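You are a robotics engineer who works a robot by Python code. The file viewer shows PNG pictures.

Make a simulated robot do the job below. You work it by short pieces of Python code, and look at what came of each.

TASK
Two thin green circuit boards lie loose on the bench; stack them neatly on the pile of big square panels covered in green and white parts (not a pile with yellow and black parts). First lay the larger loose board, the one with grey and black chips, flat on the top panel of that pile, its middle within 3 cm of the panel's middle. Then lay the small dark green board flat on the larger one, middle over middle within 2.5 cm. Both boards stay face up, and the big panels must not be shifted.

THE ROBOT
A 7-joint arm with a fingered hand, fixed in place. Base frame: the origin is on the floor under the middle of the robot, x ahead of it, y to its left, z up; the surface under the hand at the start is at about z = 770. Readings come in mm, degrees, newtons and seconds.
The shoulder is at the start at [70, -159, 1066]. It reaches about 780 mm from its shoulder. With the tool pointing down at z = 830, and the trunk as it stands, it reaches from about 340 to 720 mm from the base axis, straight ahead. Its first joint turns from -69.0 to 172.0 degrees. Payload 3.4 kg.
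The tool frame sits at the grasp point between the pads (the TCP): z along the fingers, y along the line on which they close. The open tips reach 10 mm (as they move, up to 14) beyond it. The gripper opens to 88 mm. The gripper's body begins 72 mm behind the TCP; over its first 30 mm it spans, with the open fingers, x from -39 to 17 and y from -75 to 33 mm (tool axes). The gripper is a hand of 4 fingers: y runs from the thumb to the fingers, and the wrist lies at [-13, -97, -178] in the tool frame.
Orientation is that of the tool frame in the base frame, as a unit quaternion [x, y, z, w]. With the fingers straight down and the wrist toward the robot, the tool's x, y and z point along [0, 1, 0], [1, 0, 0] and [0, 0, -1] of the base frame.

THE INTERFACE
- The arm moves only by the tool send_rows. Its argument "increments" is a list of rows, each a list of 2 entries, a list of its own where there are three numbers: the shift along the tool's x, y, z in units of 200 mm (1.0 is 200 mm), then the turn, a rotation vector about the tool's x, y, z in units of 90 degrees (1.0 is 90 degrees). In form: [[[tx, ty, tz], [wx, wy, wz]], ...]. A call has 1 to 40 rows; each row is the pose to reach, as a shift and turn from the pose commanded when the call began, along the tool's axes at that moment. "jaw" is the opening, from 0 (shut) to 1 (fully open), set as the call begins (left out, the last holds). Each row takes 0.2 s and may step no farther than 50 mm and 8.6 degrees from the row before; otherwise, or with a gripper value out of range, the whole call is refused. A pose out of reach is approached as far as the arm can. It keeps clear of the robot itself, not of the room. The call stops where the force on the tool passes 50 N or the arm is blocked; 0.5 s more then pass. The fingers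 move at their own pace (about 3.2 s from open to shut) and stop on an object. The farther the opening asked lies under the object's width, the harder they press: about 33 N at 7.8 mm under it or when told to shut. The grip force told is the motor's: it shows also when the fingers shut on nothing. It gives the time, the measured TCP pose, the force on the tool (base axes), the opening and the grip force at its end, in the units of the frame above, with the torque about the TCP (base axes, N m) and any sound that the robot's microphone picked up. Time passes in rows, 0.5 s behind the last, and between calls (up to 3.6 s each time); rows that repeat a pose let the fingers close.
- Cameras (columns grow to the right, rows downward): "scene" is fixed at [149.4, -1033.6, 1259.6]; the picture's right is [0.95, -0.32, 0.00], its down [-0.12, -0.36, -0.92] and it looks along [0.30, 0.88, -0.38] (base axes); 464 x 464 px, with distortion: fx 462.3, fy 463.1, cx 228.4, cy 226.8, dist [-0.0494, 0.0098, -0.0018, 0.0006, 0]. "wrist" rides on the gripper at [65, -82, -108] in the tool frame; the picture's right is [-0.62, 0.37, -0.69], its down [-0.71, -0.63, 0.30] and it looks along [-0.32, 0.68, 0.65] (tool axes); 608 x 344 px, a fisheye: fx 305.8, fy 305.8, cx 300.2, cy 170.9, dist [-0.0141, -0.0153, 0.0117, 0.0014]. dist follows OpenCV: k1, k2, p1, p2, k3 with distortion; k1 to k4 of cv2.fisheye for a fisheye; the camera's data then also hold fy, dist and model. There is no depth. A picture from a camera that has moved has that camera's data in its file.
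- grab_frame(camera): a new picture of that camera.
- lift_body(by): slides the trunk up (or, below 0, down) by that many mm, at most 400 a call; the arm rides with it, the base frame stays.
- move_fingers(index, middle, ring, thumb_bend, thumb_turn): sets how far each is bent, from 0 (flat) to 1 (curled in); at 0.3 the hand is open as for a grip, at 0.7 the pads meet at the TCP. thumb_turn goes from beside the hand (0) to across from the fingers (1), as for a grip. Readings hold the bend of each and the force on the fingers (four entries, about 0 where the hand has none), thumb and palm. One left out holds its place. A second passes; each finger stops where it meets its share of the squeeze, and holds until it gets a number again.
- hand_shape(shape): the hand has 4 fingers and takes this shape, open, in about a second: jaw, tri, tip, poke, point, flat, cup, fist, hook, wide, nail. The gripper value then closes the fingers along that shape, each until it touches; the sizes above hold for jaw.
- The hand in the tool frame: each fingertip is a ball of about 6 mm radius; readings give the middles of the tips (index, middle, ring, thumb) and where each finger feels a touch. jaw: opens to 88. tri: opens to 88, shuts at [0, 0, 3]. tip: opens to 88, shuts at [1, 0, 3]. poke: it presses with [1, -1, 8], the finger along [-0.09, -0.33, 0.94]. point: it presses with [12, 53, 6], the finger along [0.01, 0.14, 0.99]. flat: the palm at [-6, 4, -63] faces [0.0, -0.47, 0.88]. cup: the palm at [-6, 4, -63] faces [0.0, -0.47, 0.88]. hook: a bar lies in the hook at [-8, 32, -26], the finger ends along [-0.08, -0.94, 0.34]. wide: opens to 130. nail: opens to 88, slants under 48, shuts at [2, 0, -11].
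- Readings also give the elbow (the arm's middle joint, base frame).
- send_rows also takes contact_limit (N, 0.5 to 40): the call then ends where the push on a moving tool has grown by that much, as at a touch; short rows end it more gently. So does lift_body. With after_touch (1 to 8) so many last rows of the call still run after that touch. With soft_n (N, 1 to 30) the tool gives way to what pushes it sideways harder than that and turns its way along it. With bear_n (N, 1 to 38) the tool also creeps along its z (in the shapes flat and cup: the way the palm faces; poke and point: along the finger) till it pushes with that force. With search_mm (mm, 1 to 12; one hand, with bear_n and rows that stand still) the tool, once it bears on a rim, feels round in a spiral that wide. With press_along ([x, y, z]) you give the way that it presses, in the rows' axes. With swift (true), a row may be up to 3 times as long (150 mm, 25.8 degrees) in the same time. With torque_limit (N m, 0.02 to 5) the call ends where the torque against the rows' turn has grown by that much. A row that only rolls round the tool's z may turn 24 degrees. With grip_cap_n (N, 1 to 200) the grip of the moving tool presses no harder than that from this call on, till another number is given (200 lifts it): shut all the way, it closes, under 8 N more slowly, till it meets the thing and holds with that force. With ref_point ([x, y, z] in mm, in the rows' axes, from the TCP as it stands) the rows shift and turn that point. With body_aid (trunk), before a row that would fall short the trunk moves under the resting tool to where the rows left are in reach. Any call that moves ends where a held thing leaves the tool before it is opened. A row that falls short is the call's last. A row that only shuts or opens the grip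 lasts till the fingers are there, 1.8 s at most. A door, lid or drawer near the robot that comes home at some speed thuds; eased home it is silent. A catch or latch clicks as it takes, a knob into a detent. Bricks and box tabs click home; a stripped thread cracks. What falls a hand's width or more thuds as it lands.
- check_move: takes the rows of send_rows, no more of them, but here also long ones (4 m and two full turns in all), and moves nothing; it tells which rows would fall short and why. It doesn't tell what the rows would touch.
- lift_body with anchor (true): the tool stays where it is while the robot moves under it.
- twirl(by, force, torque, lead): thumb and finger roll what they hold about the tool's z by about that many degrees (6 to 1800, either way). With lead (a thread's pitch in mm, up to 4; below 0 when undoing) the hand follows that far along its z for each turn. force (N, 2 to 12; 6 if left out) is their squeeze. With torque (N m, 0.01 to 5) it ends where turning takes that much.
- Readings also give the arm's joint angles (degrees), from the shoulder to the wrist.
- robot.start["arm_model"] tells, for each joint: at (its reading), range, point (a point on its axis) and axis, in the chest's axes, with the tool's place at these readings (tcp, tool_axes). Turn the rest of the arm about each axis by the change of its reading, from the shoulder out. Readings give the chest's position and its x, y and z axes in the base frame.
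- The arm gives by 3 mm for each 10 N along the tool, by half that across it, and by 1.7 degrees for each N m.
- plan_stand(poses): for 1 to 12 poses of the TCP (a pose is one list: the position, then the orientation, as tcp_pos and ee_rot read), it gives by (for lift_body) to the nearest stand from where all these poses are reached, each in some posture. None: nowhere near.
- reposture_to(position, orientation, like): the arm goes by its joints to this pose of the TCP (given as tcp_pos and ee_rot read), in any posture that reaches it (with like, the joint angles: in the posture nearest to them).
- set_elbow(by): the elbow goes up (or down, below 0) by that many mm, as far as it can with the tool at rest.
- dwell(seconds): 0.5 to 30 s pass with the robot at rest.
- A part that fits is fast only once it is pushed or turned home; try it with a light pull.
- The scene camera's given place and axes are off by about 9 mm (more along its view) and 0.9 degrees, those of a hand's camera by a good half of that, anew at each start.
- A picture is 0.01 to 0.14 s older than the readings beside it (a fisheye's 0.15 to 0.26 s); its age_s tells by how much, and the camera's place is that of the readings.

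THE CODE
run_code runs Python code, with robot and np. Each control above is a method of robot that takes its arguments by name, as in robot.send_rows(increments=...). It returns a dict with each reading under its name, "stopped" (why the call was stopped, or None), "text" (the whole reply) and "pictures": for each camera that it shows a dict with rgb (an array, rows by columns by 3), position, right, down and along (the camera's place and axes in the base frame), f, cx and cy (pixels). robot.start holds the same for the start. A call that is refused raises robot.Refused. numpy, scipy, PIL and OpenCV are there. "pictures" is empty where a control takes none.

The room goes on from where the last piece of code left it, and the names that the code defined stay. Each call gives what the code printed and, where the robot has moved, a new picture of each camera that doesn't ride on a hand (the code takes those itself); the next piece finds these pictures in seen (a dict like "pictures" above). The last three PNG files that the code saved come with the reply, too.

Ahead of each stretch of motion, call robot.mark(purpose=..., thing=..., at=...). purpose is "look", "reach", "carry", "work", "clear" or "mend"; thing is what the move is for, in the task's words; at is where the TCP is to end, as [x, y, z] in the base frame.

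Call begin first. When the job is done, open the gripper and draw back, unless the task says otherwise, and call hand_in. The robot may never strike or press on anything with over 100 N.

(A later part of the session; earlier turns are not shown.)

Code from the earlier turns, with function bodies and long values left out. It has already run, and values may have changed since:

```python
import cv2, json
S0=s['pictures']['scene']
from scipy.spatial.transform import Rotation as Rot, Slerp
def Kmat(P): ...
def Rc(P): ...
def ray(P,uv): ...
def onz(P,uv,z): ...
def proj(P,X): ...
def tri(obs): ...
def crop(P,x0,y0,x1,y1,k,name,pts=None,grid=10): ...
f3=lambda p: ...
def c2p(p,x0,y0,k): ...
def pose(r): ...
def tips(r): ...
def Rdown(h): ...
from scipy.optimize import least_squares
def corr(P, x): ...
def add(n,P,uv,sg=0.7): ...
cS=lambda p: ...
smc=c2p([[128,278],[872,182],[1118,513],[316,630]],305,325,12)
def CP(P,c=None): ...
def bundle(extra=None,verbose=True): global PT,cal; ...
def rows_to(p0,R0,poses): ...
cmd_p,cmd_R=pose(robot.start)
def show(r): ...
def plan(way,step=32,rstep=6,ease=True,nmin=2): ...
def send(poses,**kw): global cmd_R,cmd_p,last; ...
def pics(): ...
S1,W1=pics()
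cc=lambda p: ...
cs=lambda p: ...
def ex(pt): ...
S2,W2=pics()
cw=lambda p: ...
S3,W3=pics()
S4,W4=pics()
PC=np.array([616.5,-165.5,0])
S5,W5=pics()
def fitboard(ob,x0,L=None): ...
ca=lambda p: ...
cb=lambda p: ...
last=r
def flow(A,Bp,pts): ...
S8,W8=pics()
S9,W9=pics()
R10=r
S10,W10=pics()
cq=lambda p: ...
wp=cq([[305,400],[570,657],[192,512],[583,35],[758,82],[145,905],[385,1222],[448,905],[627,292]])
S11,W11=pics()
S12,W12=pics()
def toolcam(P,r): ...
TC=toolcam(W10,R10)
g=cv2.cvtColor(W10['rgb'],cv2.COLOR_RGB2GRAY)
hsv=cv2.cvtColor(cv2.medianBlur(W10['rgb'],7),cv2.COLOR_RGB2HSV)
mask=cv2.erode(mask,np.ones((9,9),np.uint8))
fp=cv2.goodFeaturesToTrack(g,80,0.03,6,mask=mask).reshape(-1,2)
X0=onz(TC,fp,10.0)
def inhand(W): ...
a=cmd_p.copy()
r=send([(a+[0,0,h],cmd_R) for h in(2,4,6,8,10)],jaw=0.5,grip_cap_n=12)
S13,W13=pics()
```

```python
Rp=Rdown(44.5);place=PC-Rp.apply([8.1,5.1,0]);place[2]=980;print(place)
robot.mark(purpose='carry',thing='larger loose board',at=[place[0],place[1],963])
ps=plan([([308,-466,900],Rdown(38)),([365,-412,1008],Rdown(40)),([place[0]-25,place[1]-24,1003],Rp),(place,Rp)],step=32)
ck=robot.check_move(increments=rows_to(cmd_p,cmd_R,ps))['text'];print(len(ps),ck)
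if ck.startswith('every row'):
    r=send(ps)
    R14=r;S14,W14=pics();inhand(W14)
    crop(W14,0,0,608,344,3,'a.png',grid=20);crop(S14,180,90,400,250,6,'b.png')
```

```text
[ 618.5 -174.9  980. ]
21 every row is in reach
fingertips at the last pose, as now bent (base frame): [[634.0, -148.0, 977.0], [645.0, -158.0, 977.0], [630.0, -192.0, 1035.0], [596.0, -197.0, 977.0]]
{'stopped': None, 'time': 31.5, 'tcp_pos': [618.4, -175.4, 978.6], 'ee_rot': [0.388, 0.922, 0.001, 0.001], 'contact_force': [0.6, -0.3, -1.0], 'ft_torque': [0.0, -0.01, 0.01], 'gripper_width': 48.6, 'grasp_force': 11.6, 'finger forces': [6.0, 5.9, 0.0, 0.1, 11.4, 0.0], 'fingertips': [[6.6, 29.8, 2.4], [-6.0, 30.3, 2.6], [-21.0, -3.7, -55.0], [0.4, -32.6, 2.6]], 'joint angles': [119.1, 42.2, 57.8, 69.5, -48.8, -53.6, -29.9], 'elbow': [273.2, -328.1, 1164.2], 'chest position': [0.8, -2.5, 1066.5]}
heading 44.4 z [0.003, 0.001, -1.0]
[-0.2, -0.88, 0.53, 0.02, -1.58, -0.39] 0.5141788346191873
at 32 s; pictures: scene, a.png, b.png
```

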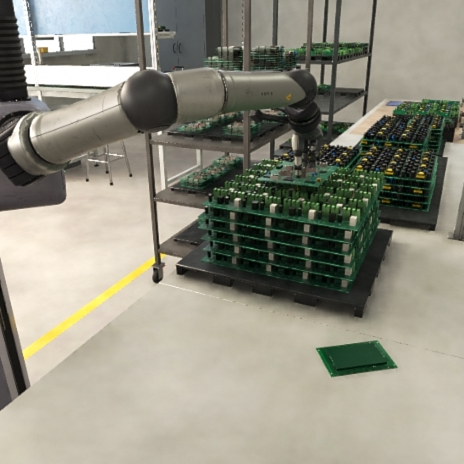

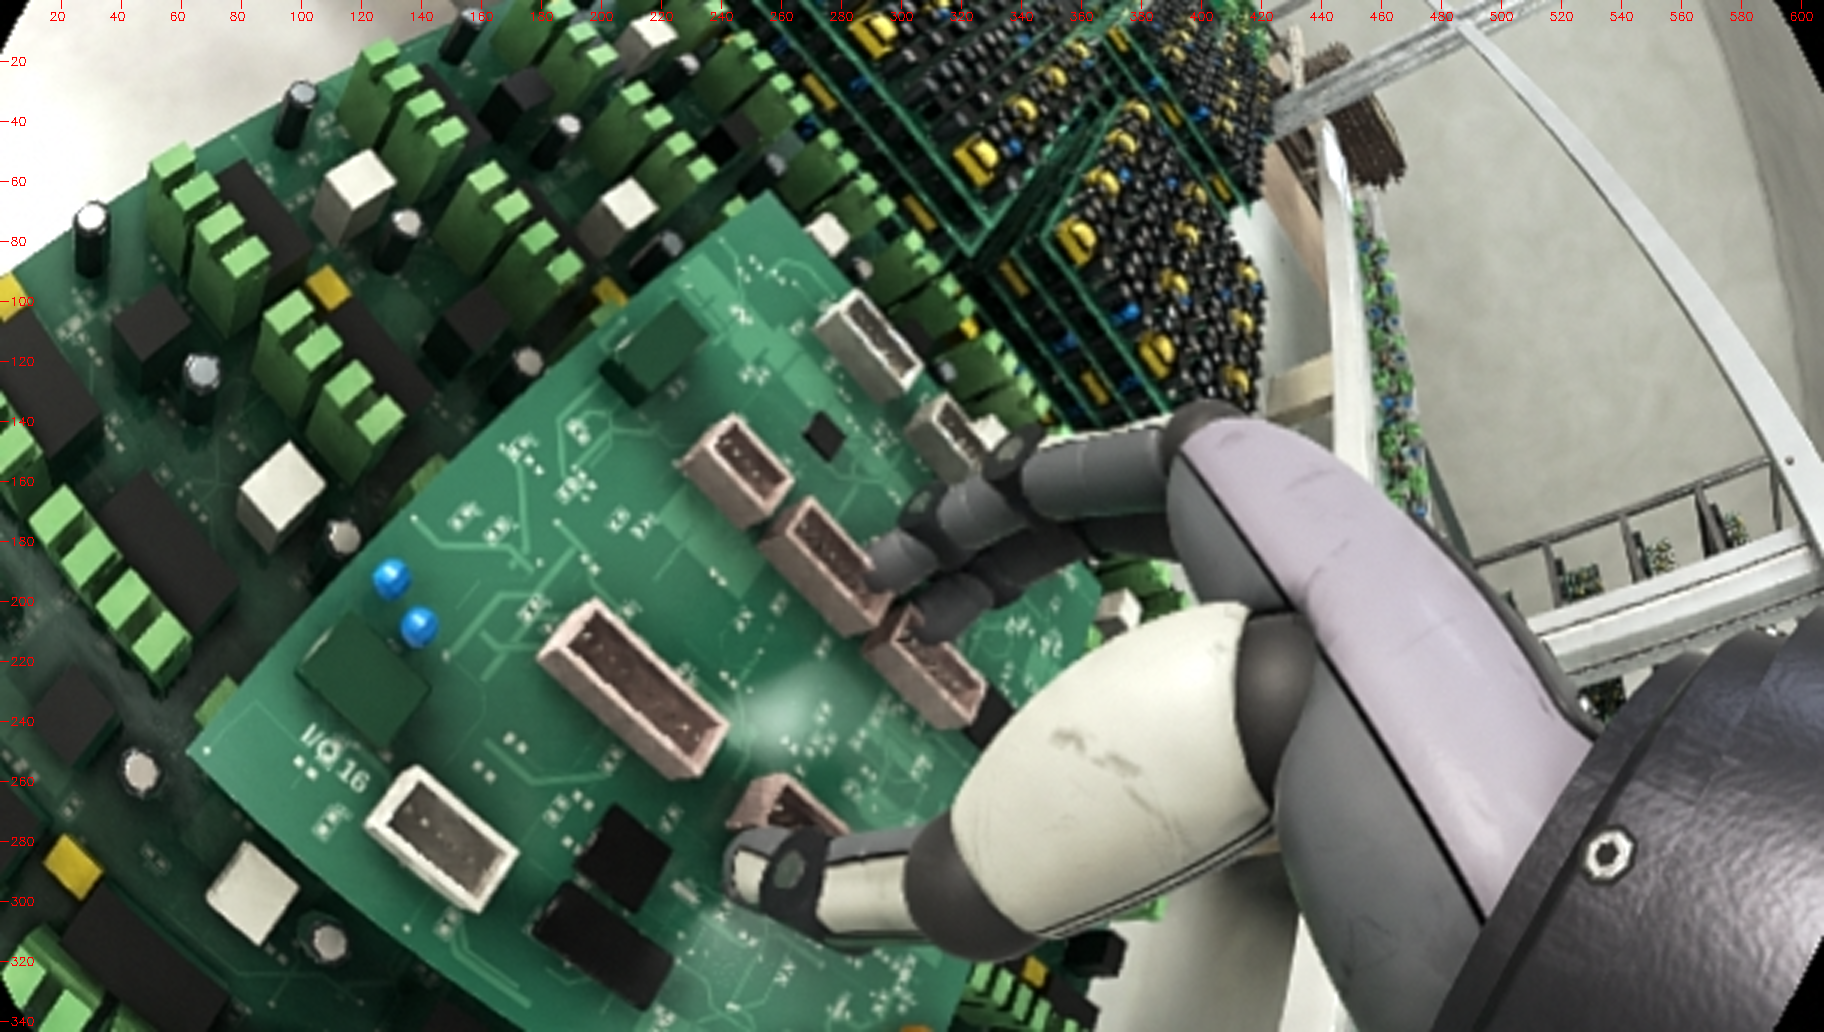

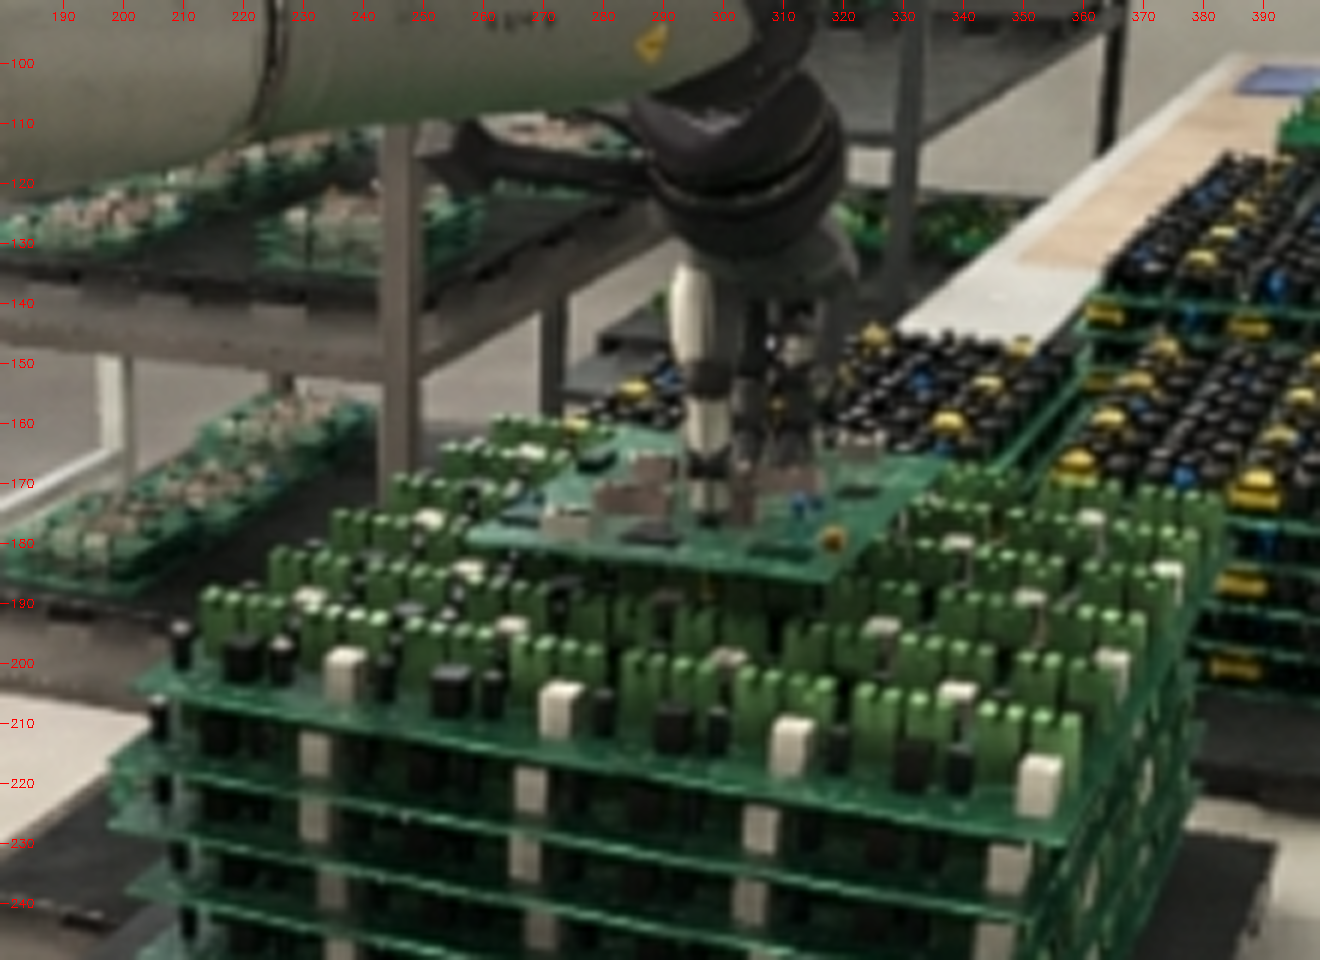

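```python
a=cmd_p.copy()
r=send([(a-[0,0,h],cmd_R) for h in(4,8,11,13,14.5,16,17.5,19,20.5,22,23.5)],contact_limit=3)
R15=r;S15,W15=pics();inhand(W15)
crop(W15,0,0,608,344,3,'a.png',grid=20);crop(S15,180,90,400,250,6,'b.png')
```

```text
{'stopped': "stopped in row 11: the force on the tool changed by as much as was asked; the commanded pose now lies on the row's line, as far along as the tool got", 'time': 34.1, 'tcp_pos': [618.1, -174.8, 961.4], 'ee_rot': [0.388, 0.922, 0.001, 0.001], 'contact_force': [0.3, -1.3, 1.1], 'ft_torque': [0.06, -0.02, 0.0], 'gripper_width': 47.2, 'grasp_force': 12.3, 'finger forces': [6.3, 6.3, 0.0, 0.0, 12.2, 0.1], 'fingertips': [[6.6, 29.8, 2.4], [-6.0, 30.3, 2.6], [-21.0, -3.7, -55.0], [0.7, -32.2, 2.1]], 'joint angles': [117.7, 42.6, 56.9, 70.6, -48.9, -51.1, -30.4], 'elbow': [272.9, -329.0, 1157.2], 'chest position': [0.7, -2.5, 1066.4]}
heading 44.4 z [0.003, 0.001, -1.0]
[-0.16, -0.69, 0.07, -0.01, -0.19, -0.2] 0.28740537780666386
at 34 s; pictures: scene, a.png, b.png
```

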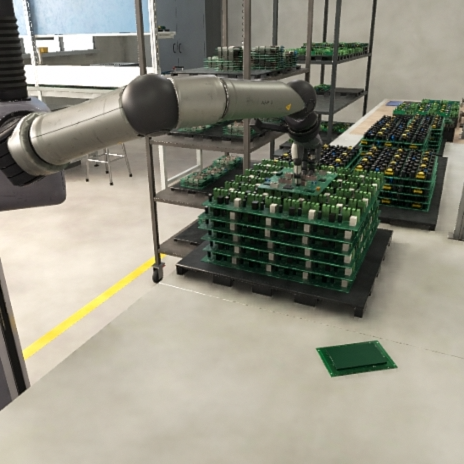

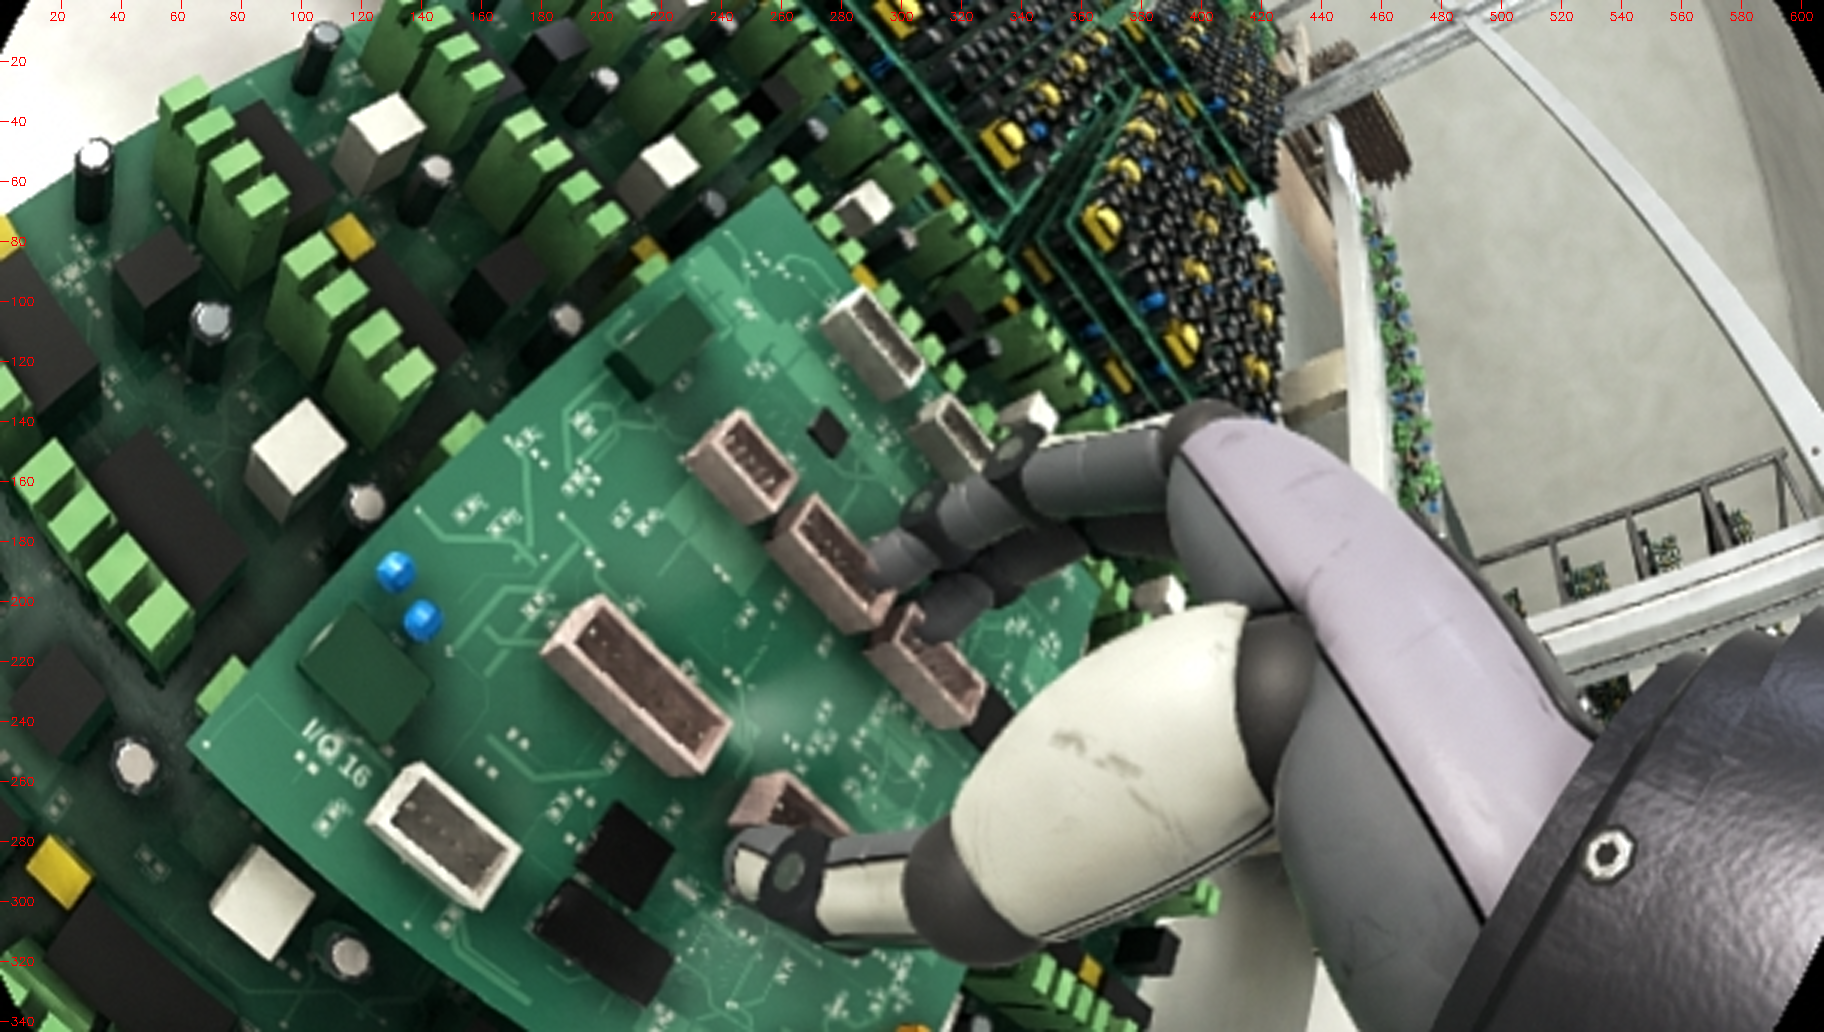

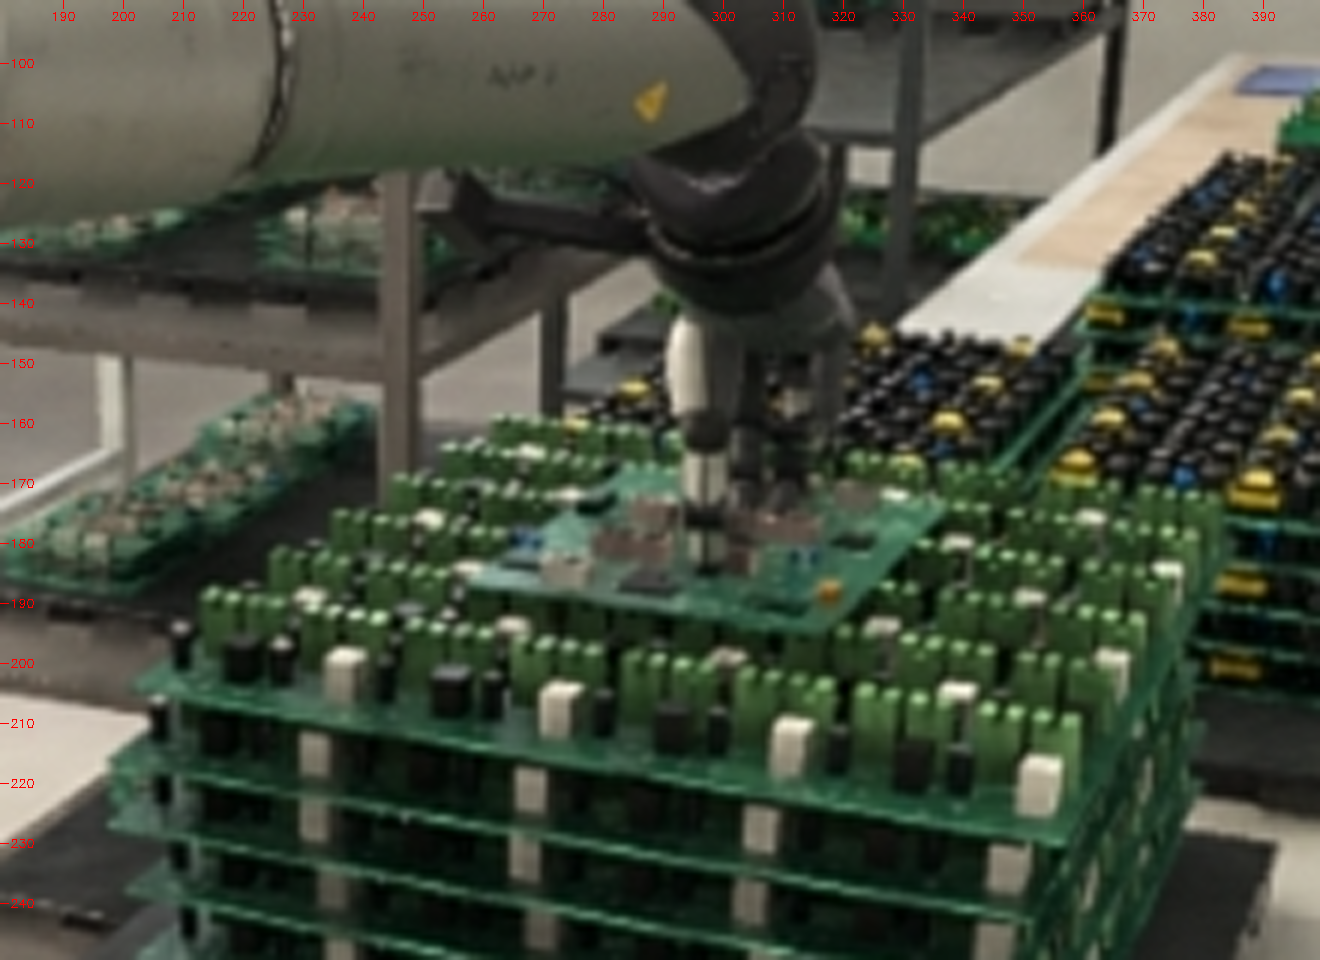

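```python
av=np.mean([robot.grab_frame(camera='scene')['pictures']['scene']['rgb'].astype(float) for _ in range(3)]+[s['rgb'].astype(float) for s in(S0,S1,S2,S3,S4,S5,S8,S9,S14)],0)
SA=dict(S0);SA['rgb']=(255*(av/255)**0.6).astype(np.uint8)
s_=CP(S0);X=onz(s_,smc,771.6);Cs=X.mean(0);us=X[1]-X[0]+X[2]-X[3];us/=np.linalg.norm(us);vs=np.array([-us[1],us[0],0])
print(X,Cs,np.linalg.norm(X-np.roll(X,1,0),axis=1),np.degrees(np.arctan2(us[1],us[0])))
c_=lambda p:c2p(p,305,325,12)
bb=onz(s_,c_([[384,550],[981,464]]),771.6);print((bb-Cs)@us,(bb-Cs)@vs)
for h in(3,4,5,6):print(h,((proj(s_,bb+[0,0,h])-[305,325]+.5)*12).ravel())
crop(SA,305,325,410,390,14,'b.png')
for hd in(-98,82,-8):
    path=[([610,-200,1030],Rdown(35)),([560,-470,1030],Rdown((hd+35)/2)),([540,-533,900],Rdown(hd)),([540,-533,775],Rdown(hd))]
    print(hd,robot.check_move(increments=rows_to(cmd_p,cmd_R,path))['text'])
print(last['text'])
```

```text
[[ 489.  -488.7  771.6]
 [ 598.1 -506.1  771.6]
 [ 586.3 -576.8  771.6]
 [ 477.1 -559.9  771.6]] [ 537.6 -532.9  771.6] [ 72.2 110.5  71.7 110.4] -8.910496774195805
[-41.4  42. ] [-23.6 -23.3]
3 [386.5 532.3 984.5 446.5]
4 [387.2 526.1 985.5 440.5]
5 [387.8 520.  986.4 434.4]
6 [388.5 513.8 987.4 428.3]
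-98 every row is in reach
fingertips at the last pose, as now bent (base frame): [[544.0, -564.0, 773.0], [530.0, -562.0, 773.0], [521.0, -526.0, 831.0], [545.0, -501.0, 774.0]]
82 would fall short: row 2, 3, 4 (row 2: the arm is stretched; short by 77.0 mm and 7.0 degrees; no clear posture reaches the last pose from here; with body_aid the robot looks for a place from which the rows are in reach)
fingertips at the last pose, as now bent (base frame): [[538.0, -502.0, 773.0], [552.0, -504.0, 773.0], [561.0, -540.0, 831.0], [536.0, -565.0, 774.0]]
-8 every row is in reach
fingertips at the last pose, as now bent (base frame): [[572.0, -530.0, 773.0], [570.0, -544.0, 773.0], [534.0, -553.0, 831.0], [509.0, -529.0, 774.0]]
time: 34.1
tcp_pos: [618.1, -174.8, 961.4]
ee_rot: [0.388, 0.922, 0.001, 0.001]
contact_force: [0.3, -1.3, 1.1]
ft_torque: [0.06, -0.02, 0.0]
gripper_width: 47.2
grasp_force: 12.3
shape: tri
bend: [0.48, 0.48, 1.0, 0.5, 1.0]
finger forces: [6.3, 6.3, 0.0, 0.0, 12.2, 0.1]
fingertips: [[6.6, 29.8, 2.4], [-6.0, 30.3, 2.6], [-21.0, -3.7, -55.0], [0.7, -32.2, 2.1]]
touch: [[7.4, 26.1, 3.5], [-8.1, 26.6, 4.1], -, [-0.2, -27.8, 1.2]]
joint angles: [117.7, 42.6, 56.9, 70.6, -48.9, -51.1, -30.4]
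elbow: [272.9, -329.0, 1157.2]
joints allow a turn about the tool's z of: [150.0, -40.0]
trunk travel left (down, up): [-689.0, 151.0]
chest position: [0.7, -2.5, 1066.4]
chest axes: [[1.0, 0.0, -0.0008], [0.0, 1.0, 0.0014], [0.0008, -0.0014, 1.0]]
stopped in row 11: the force on the tool changed by as much as was asked; the commanded pose now lies on the row's line, as far along as the tool got
at 34 s; pictures: scene, b.png
```

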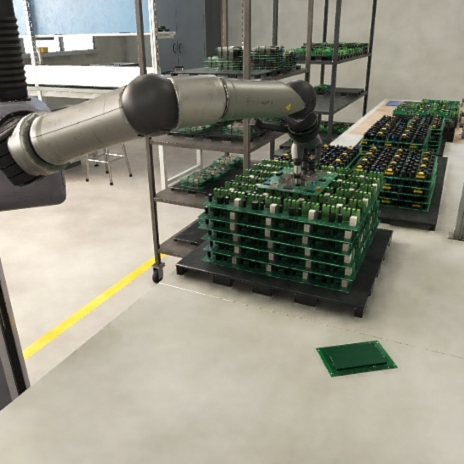

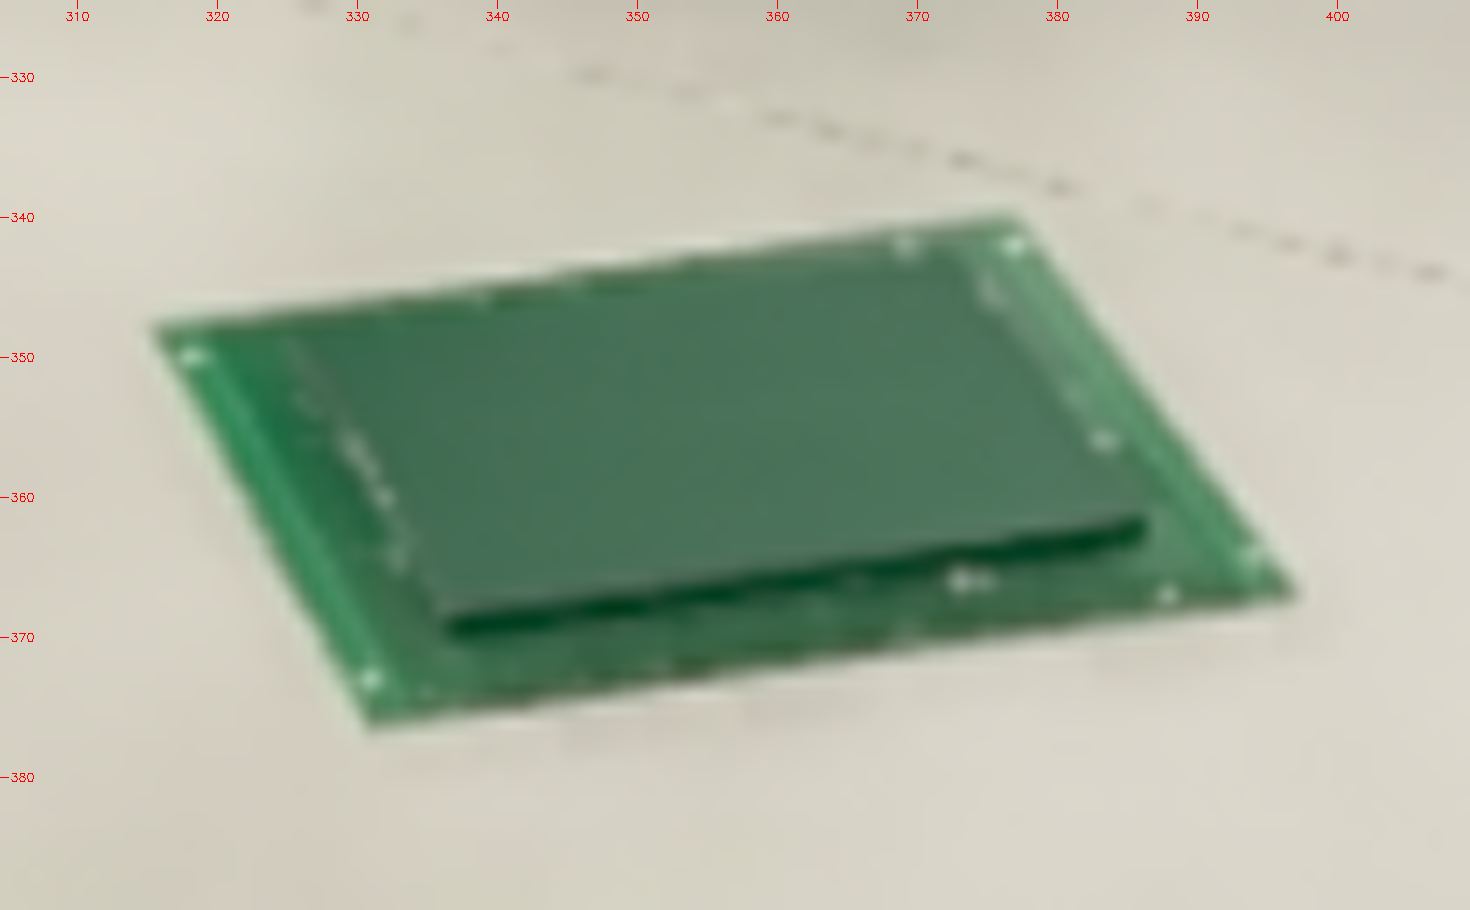

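```python
a=cmd_p.copy();end=a+[-4,-14,62]
robot.mark(purpose='clear',thing='larger loose board',at=list(end))
ps=[(a,cmd_R),(a,cmd_R),(a+[0,0,3],cmd_R),(a+[0,0,13],cmd_R),(a+[0,0,30],cmd_R),(a+[-1,-5,48],Rdown(42.5)),(end,Rdown(39))]
r=send(ps,jaw=0.76)
R16=r;S16,W16=pics()
robot.mark(purpose='reach',thing='small dark green board',at=[538,-533,772])
r=robot.hand_shape(shape='nail');print(r['text']);last=r
crop(W16,0,0,608,344,3,'a.png',grid=20);crop(S16,180,90,400,250,6,'b.png')
```

```text
{'stopped': None, 'time': 37.0, 'tcp_pos': [614.2, -189.4, 1025.5], 'ee_rot': [0.428, 0.904, 0.002, 0.001], 'contact_force': [0.8, -0.4, 0.8], 'ft_torque': [0.02, -0.02, 0.02], 'gripper_width': 67.0, 'grasp_force': 0.0, 'finger forces': [0.1, 0.0, 0.0, 0.1, 0.1, 0.0], 'fingertips': [[6.3, 39.0, 2.4], [-7.3, 39.6, 2.6], [-20.6, -5.9, -46.3], [0.1, -41.6, 1.8]], 'joint angles': [125.6, 42.3, 55.3, 68.7, -48.5, -56.8, -24.7], 'elbow': [259.2, -332.5, 1182.7], 'chest position': [0.7, -2.5, 1066.5]}
heading 39.3 z [0.004, 0.003, -1.0]
time: 37.9
tcp_pos: [614.2, -189.5, 1025.5]
ee_rot: [0.428, 0.904, 0.002, 0.001]
contact_force: [-0.4, 0.2, -1.0]
ft_torque: [0.03, -0.03, -0.01]
gripper_width: 81.4
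grasp_force: 0.1
shape: nail
bend: [0.32, 0.9, 0.95, 0.33, 0.98]
finger forces: [0.0, 0.0, 0.0, 0.0, 0.0, 0.0]
fingertips: [[0.3, 48.6, 1.3], [-8.2, -3.1, -36.1], [-20.6, -5.9, -46.3], [0.1, -50.0, 1.5]]
joint angles: [125.6, 42.3, 55.3, 68.7, -48.5, -56.8, -24.7]
elbow: [259.2, -332.5, 1182.7]
trunk travel left (down, up): [-689.0, 151.0]
chest position: [0.7, -2.5, 1066.5]
chest axes: [[1.0, 0.0, -0.0008], [0.0, 1.0, 0.0014], [0.0008, -0.0014, 1.0]]
at 38 s; pictures: scene, a.png, b.png
```

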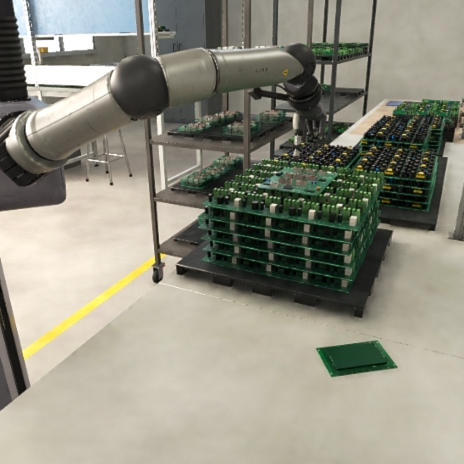

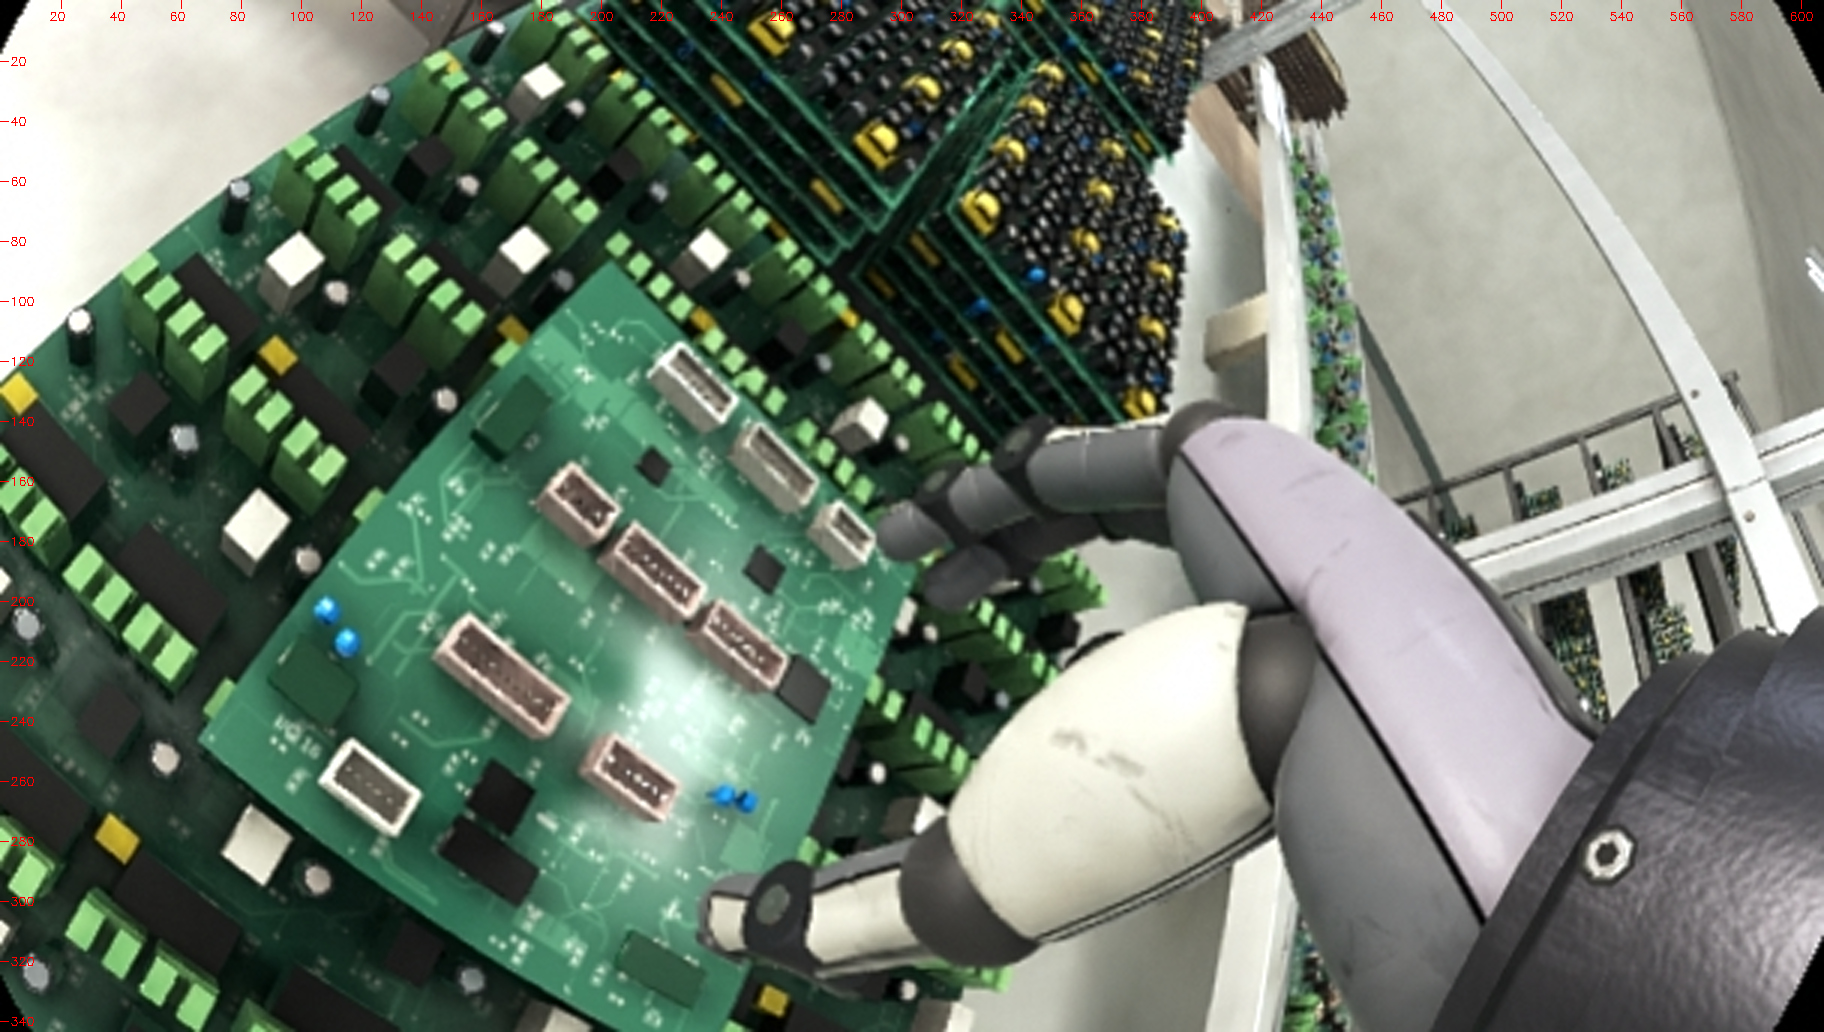

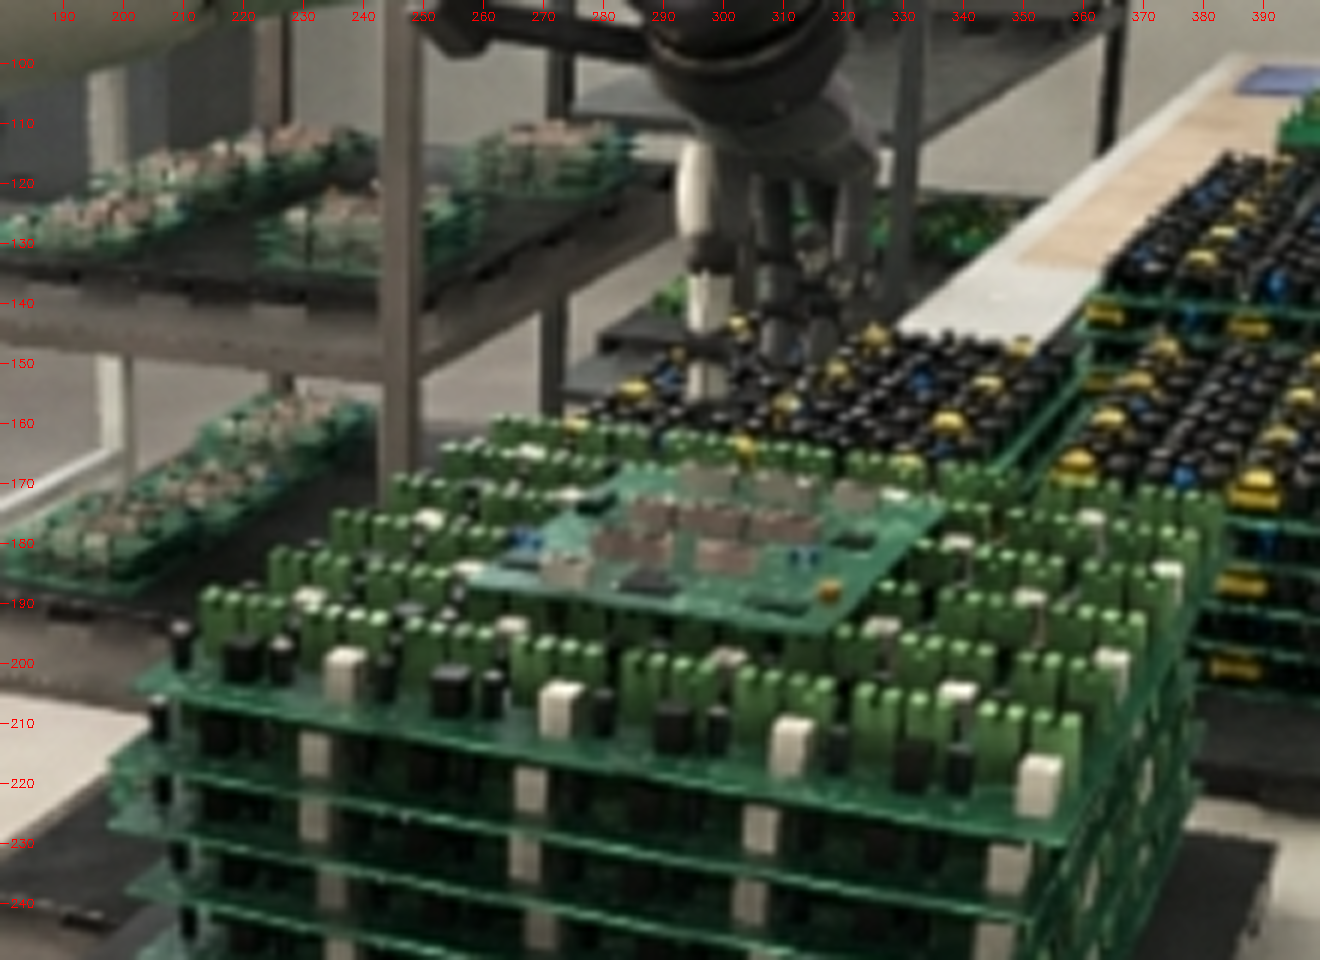

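```python
w=CP(W16);s_=CP(S16);cz=lambda p:c2p(p,180,90,6)
obw=[('B0',w,ca([608,263])),('B3',w,ca([196,738])),('far0',w,ca([703,378])),('c0',w,ca([655,464])),('c1',w,ca([765,567])),('c2',w,ca([803,688])),('c3',w,ca([501,796])),('fw',w,ca([372,787])),('n1',w,ca([467,613])),('n2',w,ca([572,703]))]
xL,e=fitboard(obw,np.r_[616,-165,951,45,0,0]);print(xL,e)
robot.mark(purpose='reach',thing='small dark green board',at=[538,-533,772])
ps=plan([([575,-400,1008],Rdown(-30)),([538,-533,825],Rdown(-98.9))],step=32,rstep=7.2)
ck=robot.check_move(increments=rows_to(cmd_p,cmd_R,ps))['text'];print(len(ps),ck)
if ck.startswith('every row'):
    r=send(ps,jaw=0.66)
    R17=r;S17,W17=pics();T=tips(r)
    crop(W17,0,0,608,344,3,'a.png',proj(CP(W17),T),grid=20);crop(S17,290,250,420,390,9,'b.png',proj(CP(S17),T))
```

```text
[ 615.7 -165.7  952.9   44.     0.1    0.2] 1.9469857450651062
23 every row is in reach
fingertips at the last pose, as now bent (base frame): [[531.0, -581.0, 824.0], [532.0, -529.0, 862.0], [519.0, -524.0, 872.0], [547.0, -484.0, 825.0]]
{'stopped': None, 'time': 43.0, 'tcp_pos': [538.4, -533.2, 824.3], 'ee_rot': [0.997, -0.074, -0.002, 0.0], 'contact_force': [0.3, 0.6, -0.1], 'ft_torque': [-0.01, 0.01, 0.01], 'gripper_width': 58.1, 'grasp_force': 0.1, 'finger forces': [0.0, 0.1, 0.1, 0.1, 0.1, 0.1], 'fingertips': [[0.6, 35.7, -5.4], [-8.0, -2.5, -38.9], [-20.6, -5.9, -46.3], [0.4, -36.5, -5.8]], 'joint angles': [108.8, 40.1, 17.1, 46.1, -73.4, -63.9, 98.8], 'elbow': [286.2, -334.3, 1110.3], 'chest position': [0.0, -1.9, 1066.0]}
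heading -98.5 z [-0.004, 0.0, -1.0]
at 43 s; pictures: scene, a.png, b.png
```

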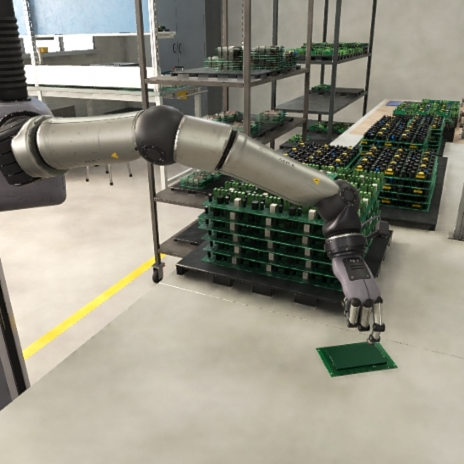

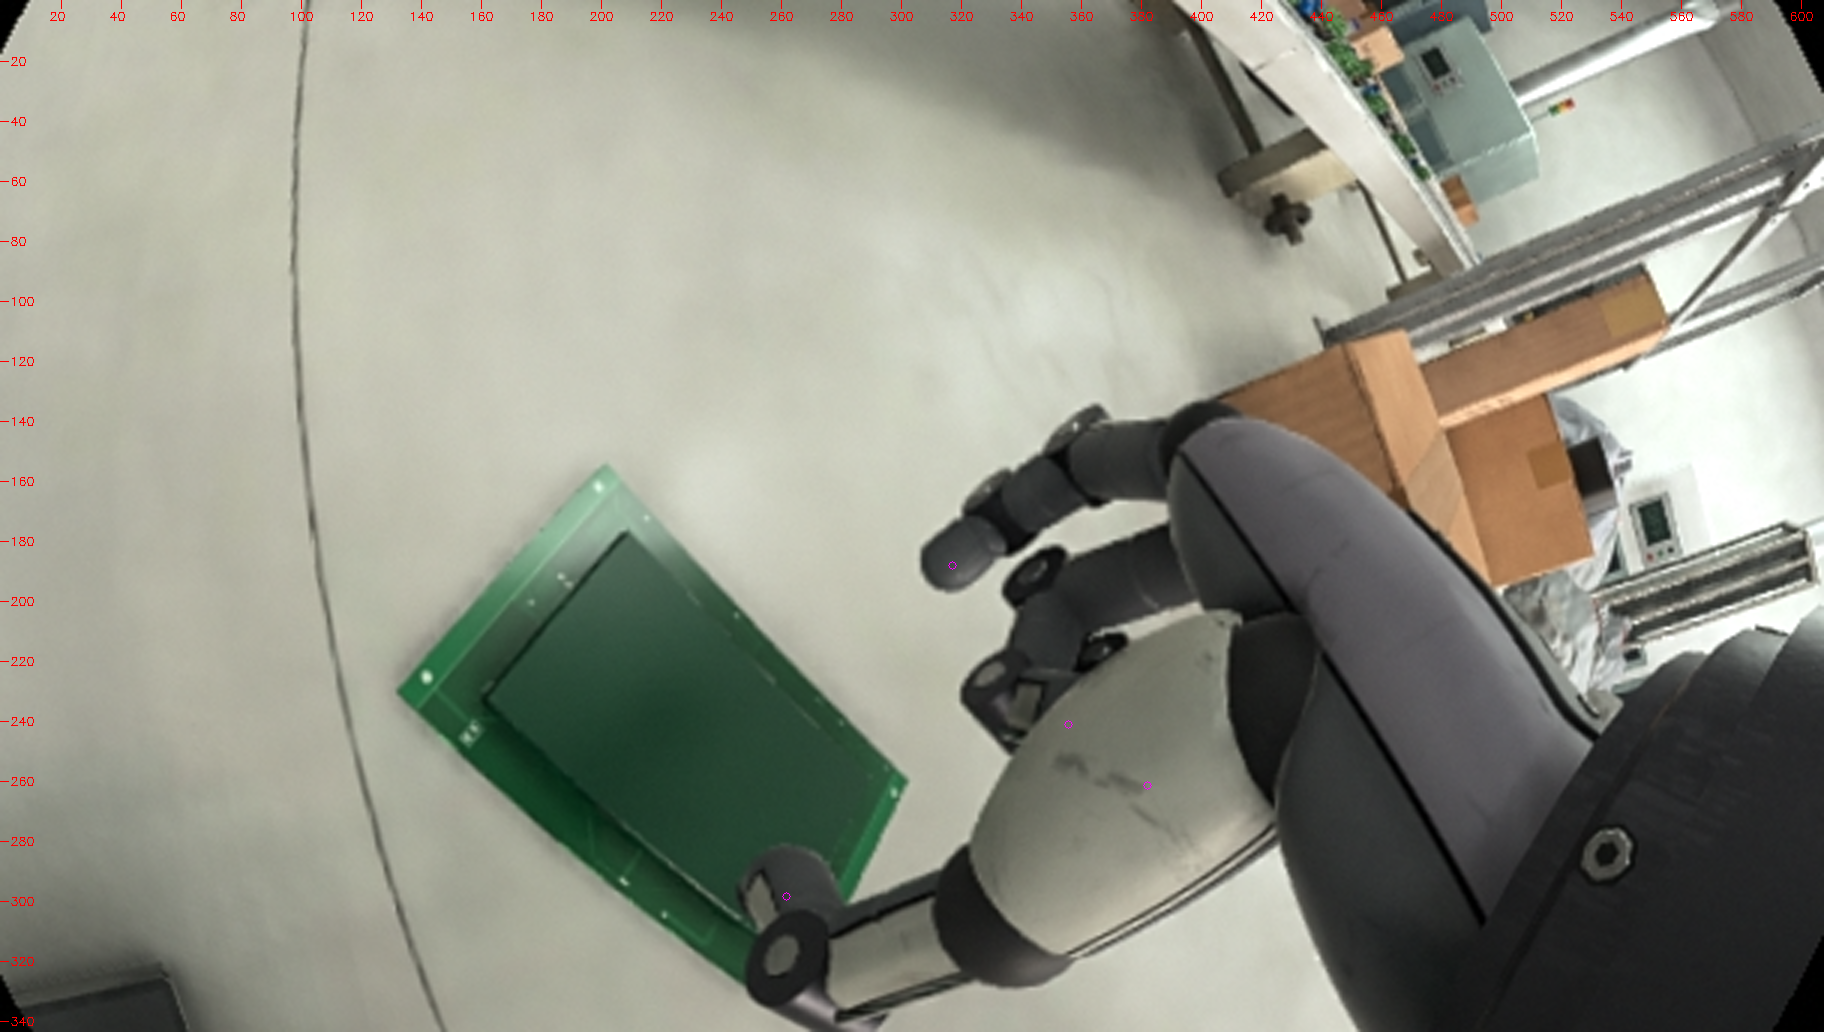

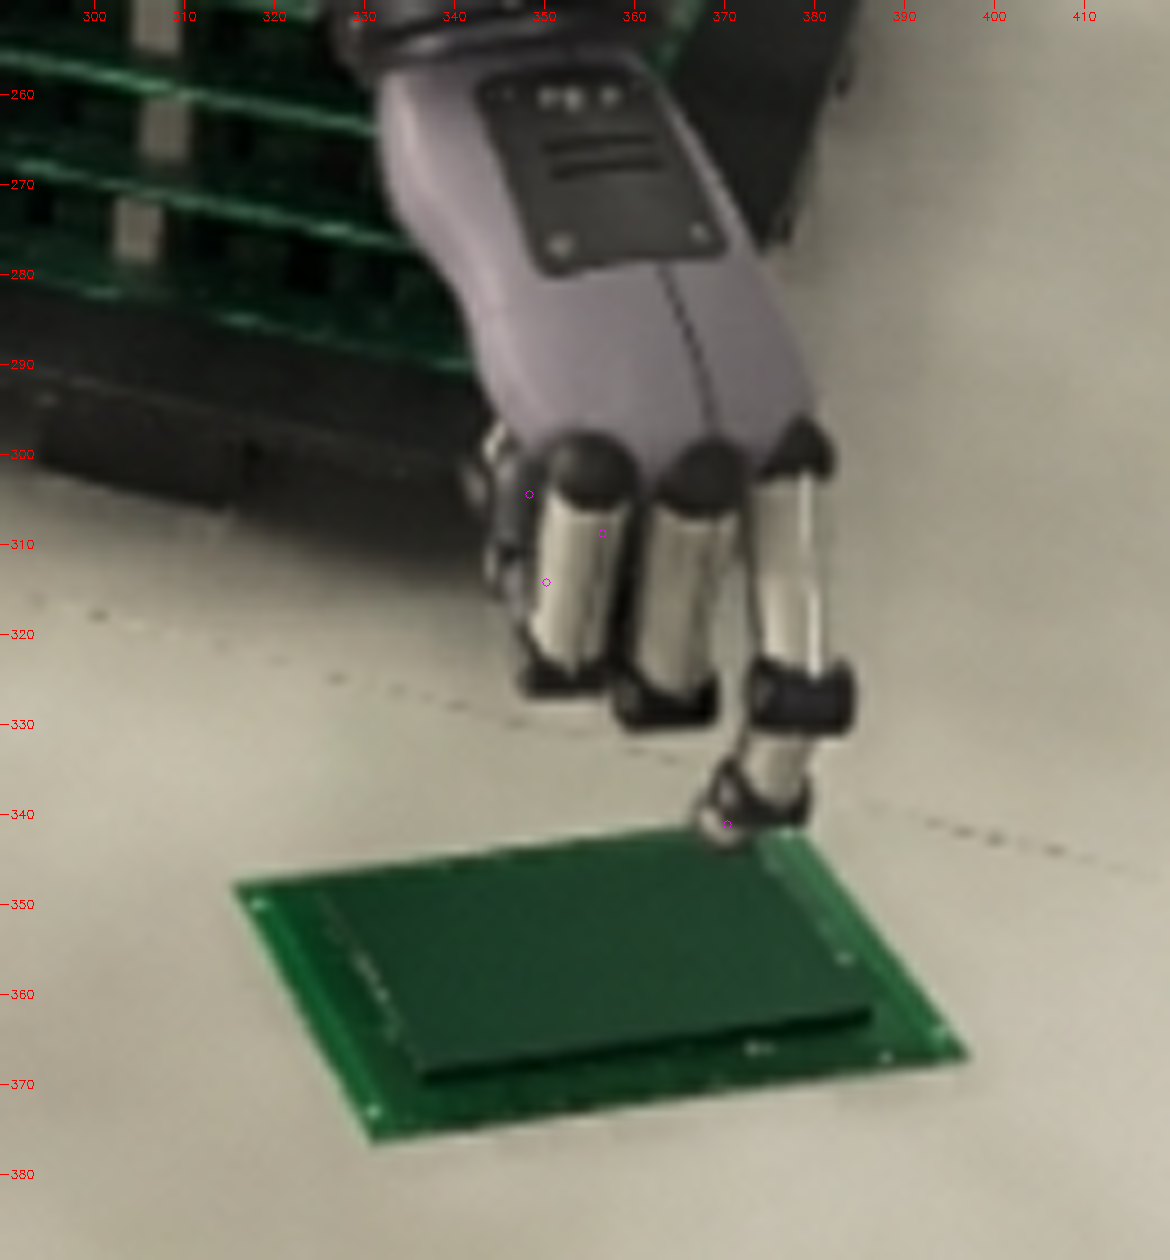

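```python
w=CP(W17);s_=CP(S0)
for n,p in[('s1',[395,690]),('s2',[607,463]),('s3',[910,779])]:
    print(n,tri([(w,ca(p)),(s_,smc[int(n[1])])]),onz(w,ca(p),771.6))
Xs=onz(w,ca([[395,690],[607,463],[910,779]]),771.6);Cs=(Xs[0]+Xs[2])/2;us=Xs[1]-Xs[2];print(np.linalg.norm(us),np.linalg.norm(Xs[0]-Xs[1]));us/=np.linalg.norm(us);vs=np.array([-us[1],us[0],0]);print(Cs,np.degrees(np.arctan2(us[1],us[0])))
for h in(4,4.5,5):
    Y=onz(w,ca([[491,696],[629,531]]),771.6+h)-Cs;print(h,Y@us,Y@vs)
Y=onz(w,ca([[482,694]]),771.6)-Cs;print(Y@us,Y@vs)
print(tri([(w,ca([629,531])),(s_,c_([983,439]))]),tri([(w,ca([426,677])),(s_,c_([869,210]))]),tri([(w,ca([894,792])),(s_,c_([318,581]))]))
Q=dict(W17);Q['rgb']=(255*(W17['rgb']/255)**0.6).astype(np.uint8)
crop(Q,120,130,380,344,6,'a.png')
```

```text
s1 (array([ 598.8, -506.3,  771.4]), [0.7, 0.7]) [[ 599.4 -506.7  771.6]]
s2 (array([ 587. , -575.9,  770.7]), [0.1, 0.1]) [[ 587.1 -575.3  771.6]]
s3 (array([ 478. , -558.4,  770.1]), [0.1, 0.1]) [[ 479.2 -557.5  771.6]]
109.3810234420476 69.66247425035073
[ 539.3 -532.1  771.6] -9.349418006084523
4 [41.2 41.1] [ 23.4 -24.6]
4.5 [41.3 41.2] [ 23.6 -24.3]
5 [41.4 41.3] [ 23.8 -23.9]
[42.1] [23.1]
(array([ 575.6, -562.6,  775.8]), [0.5, 0.5]) (array([ 594.8, -511.8,  771.5]), [1.0, 1.0]) (array([ 482.4, -551.8,  771.2]), [0.2, 0.2])
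at 43 s; pictures: a.png
```

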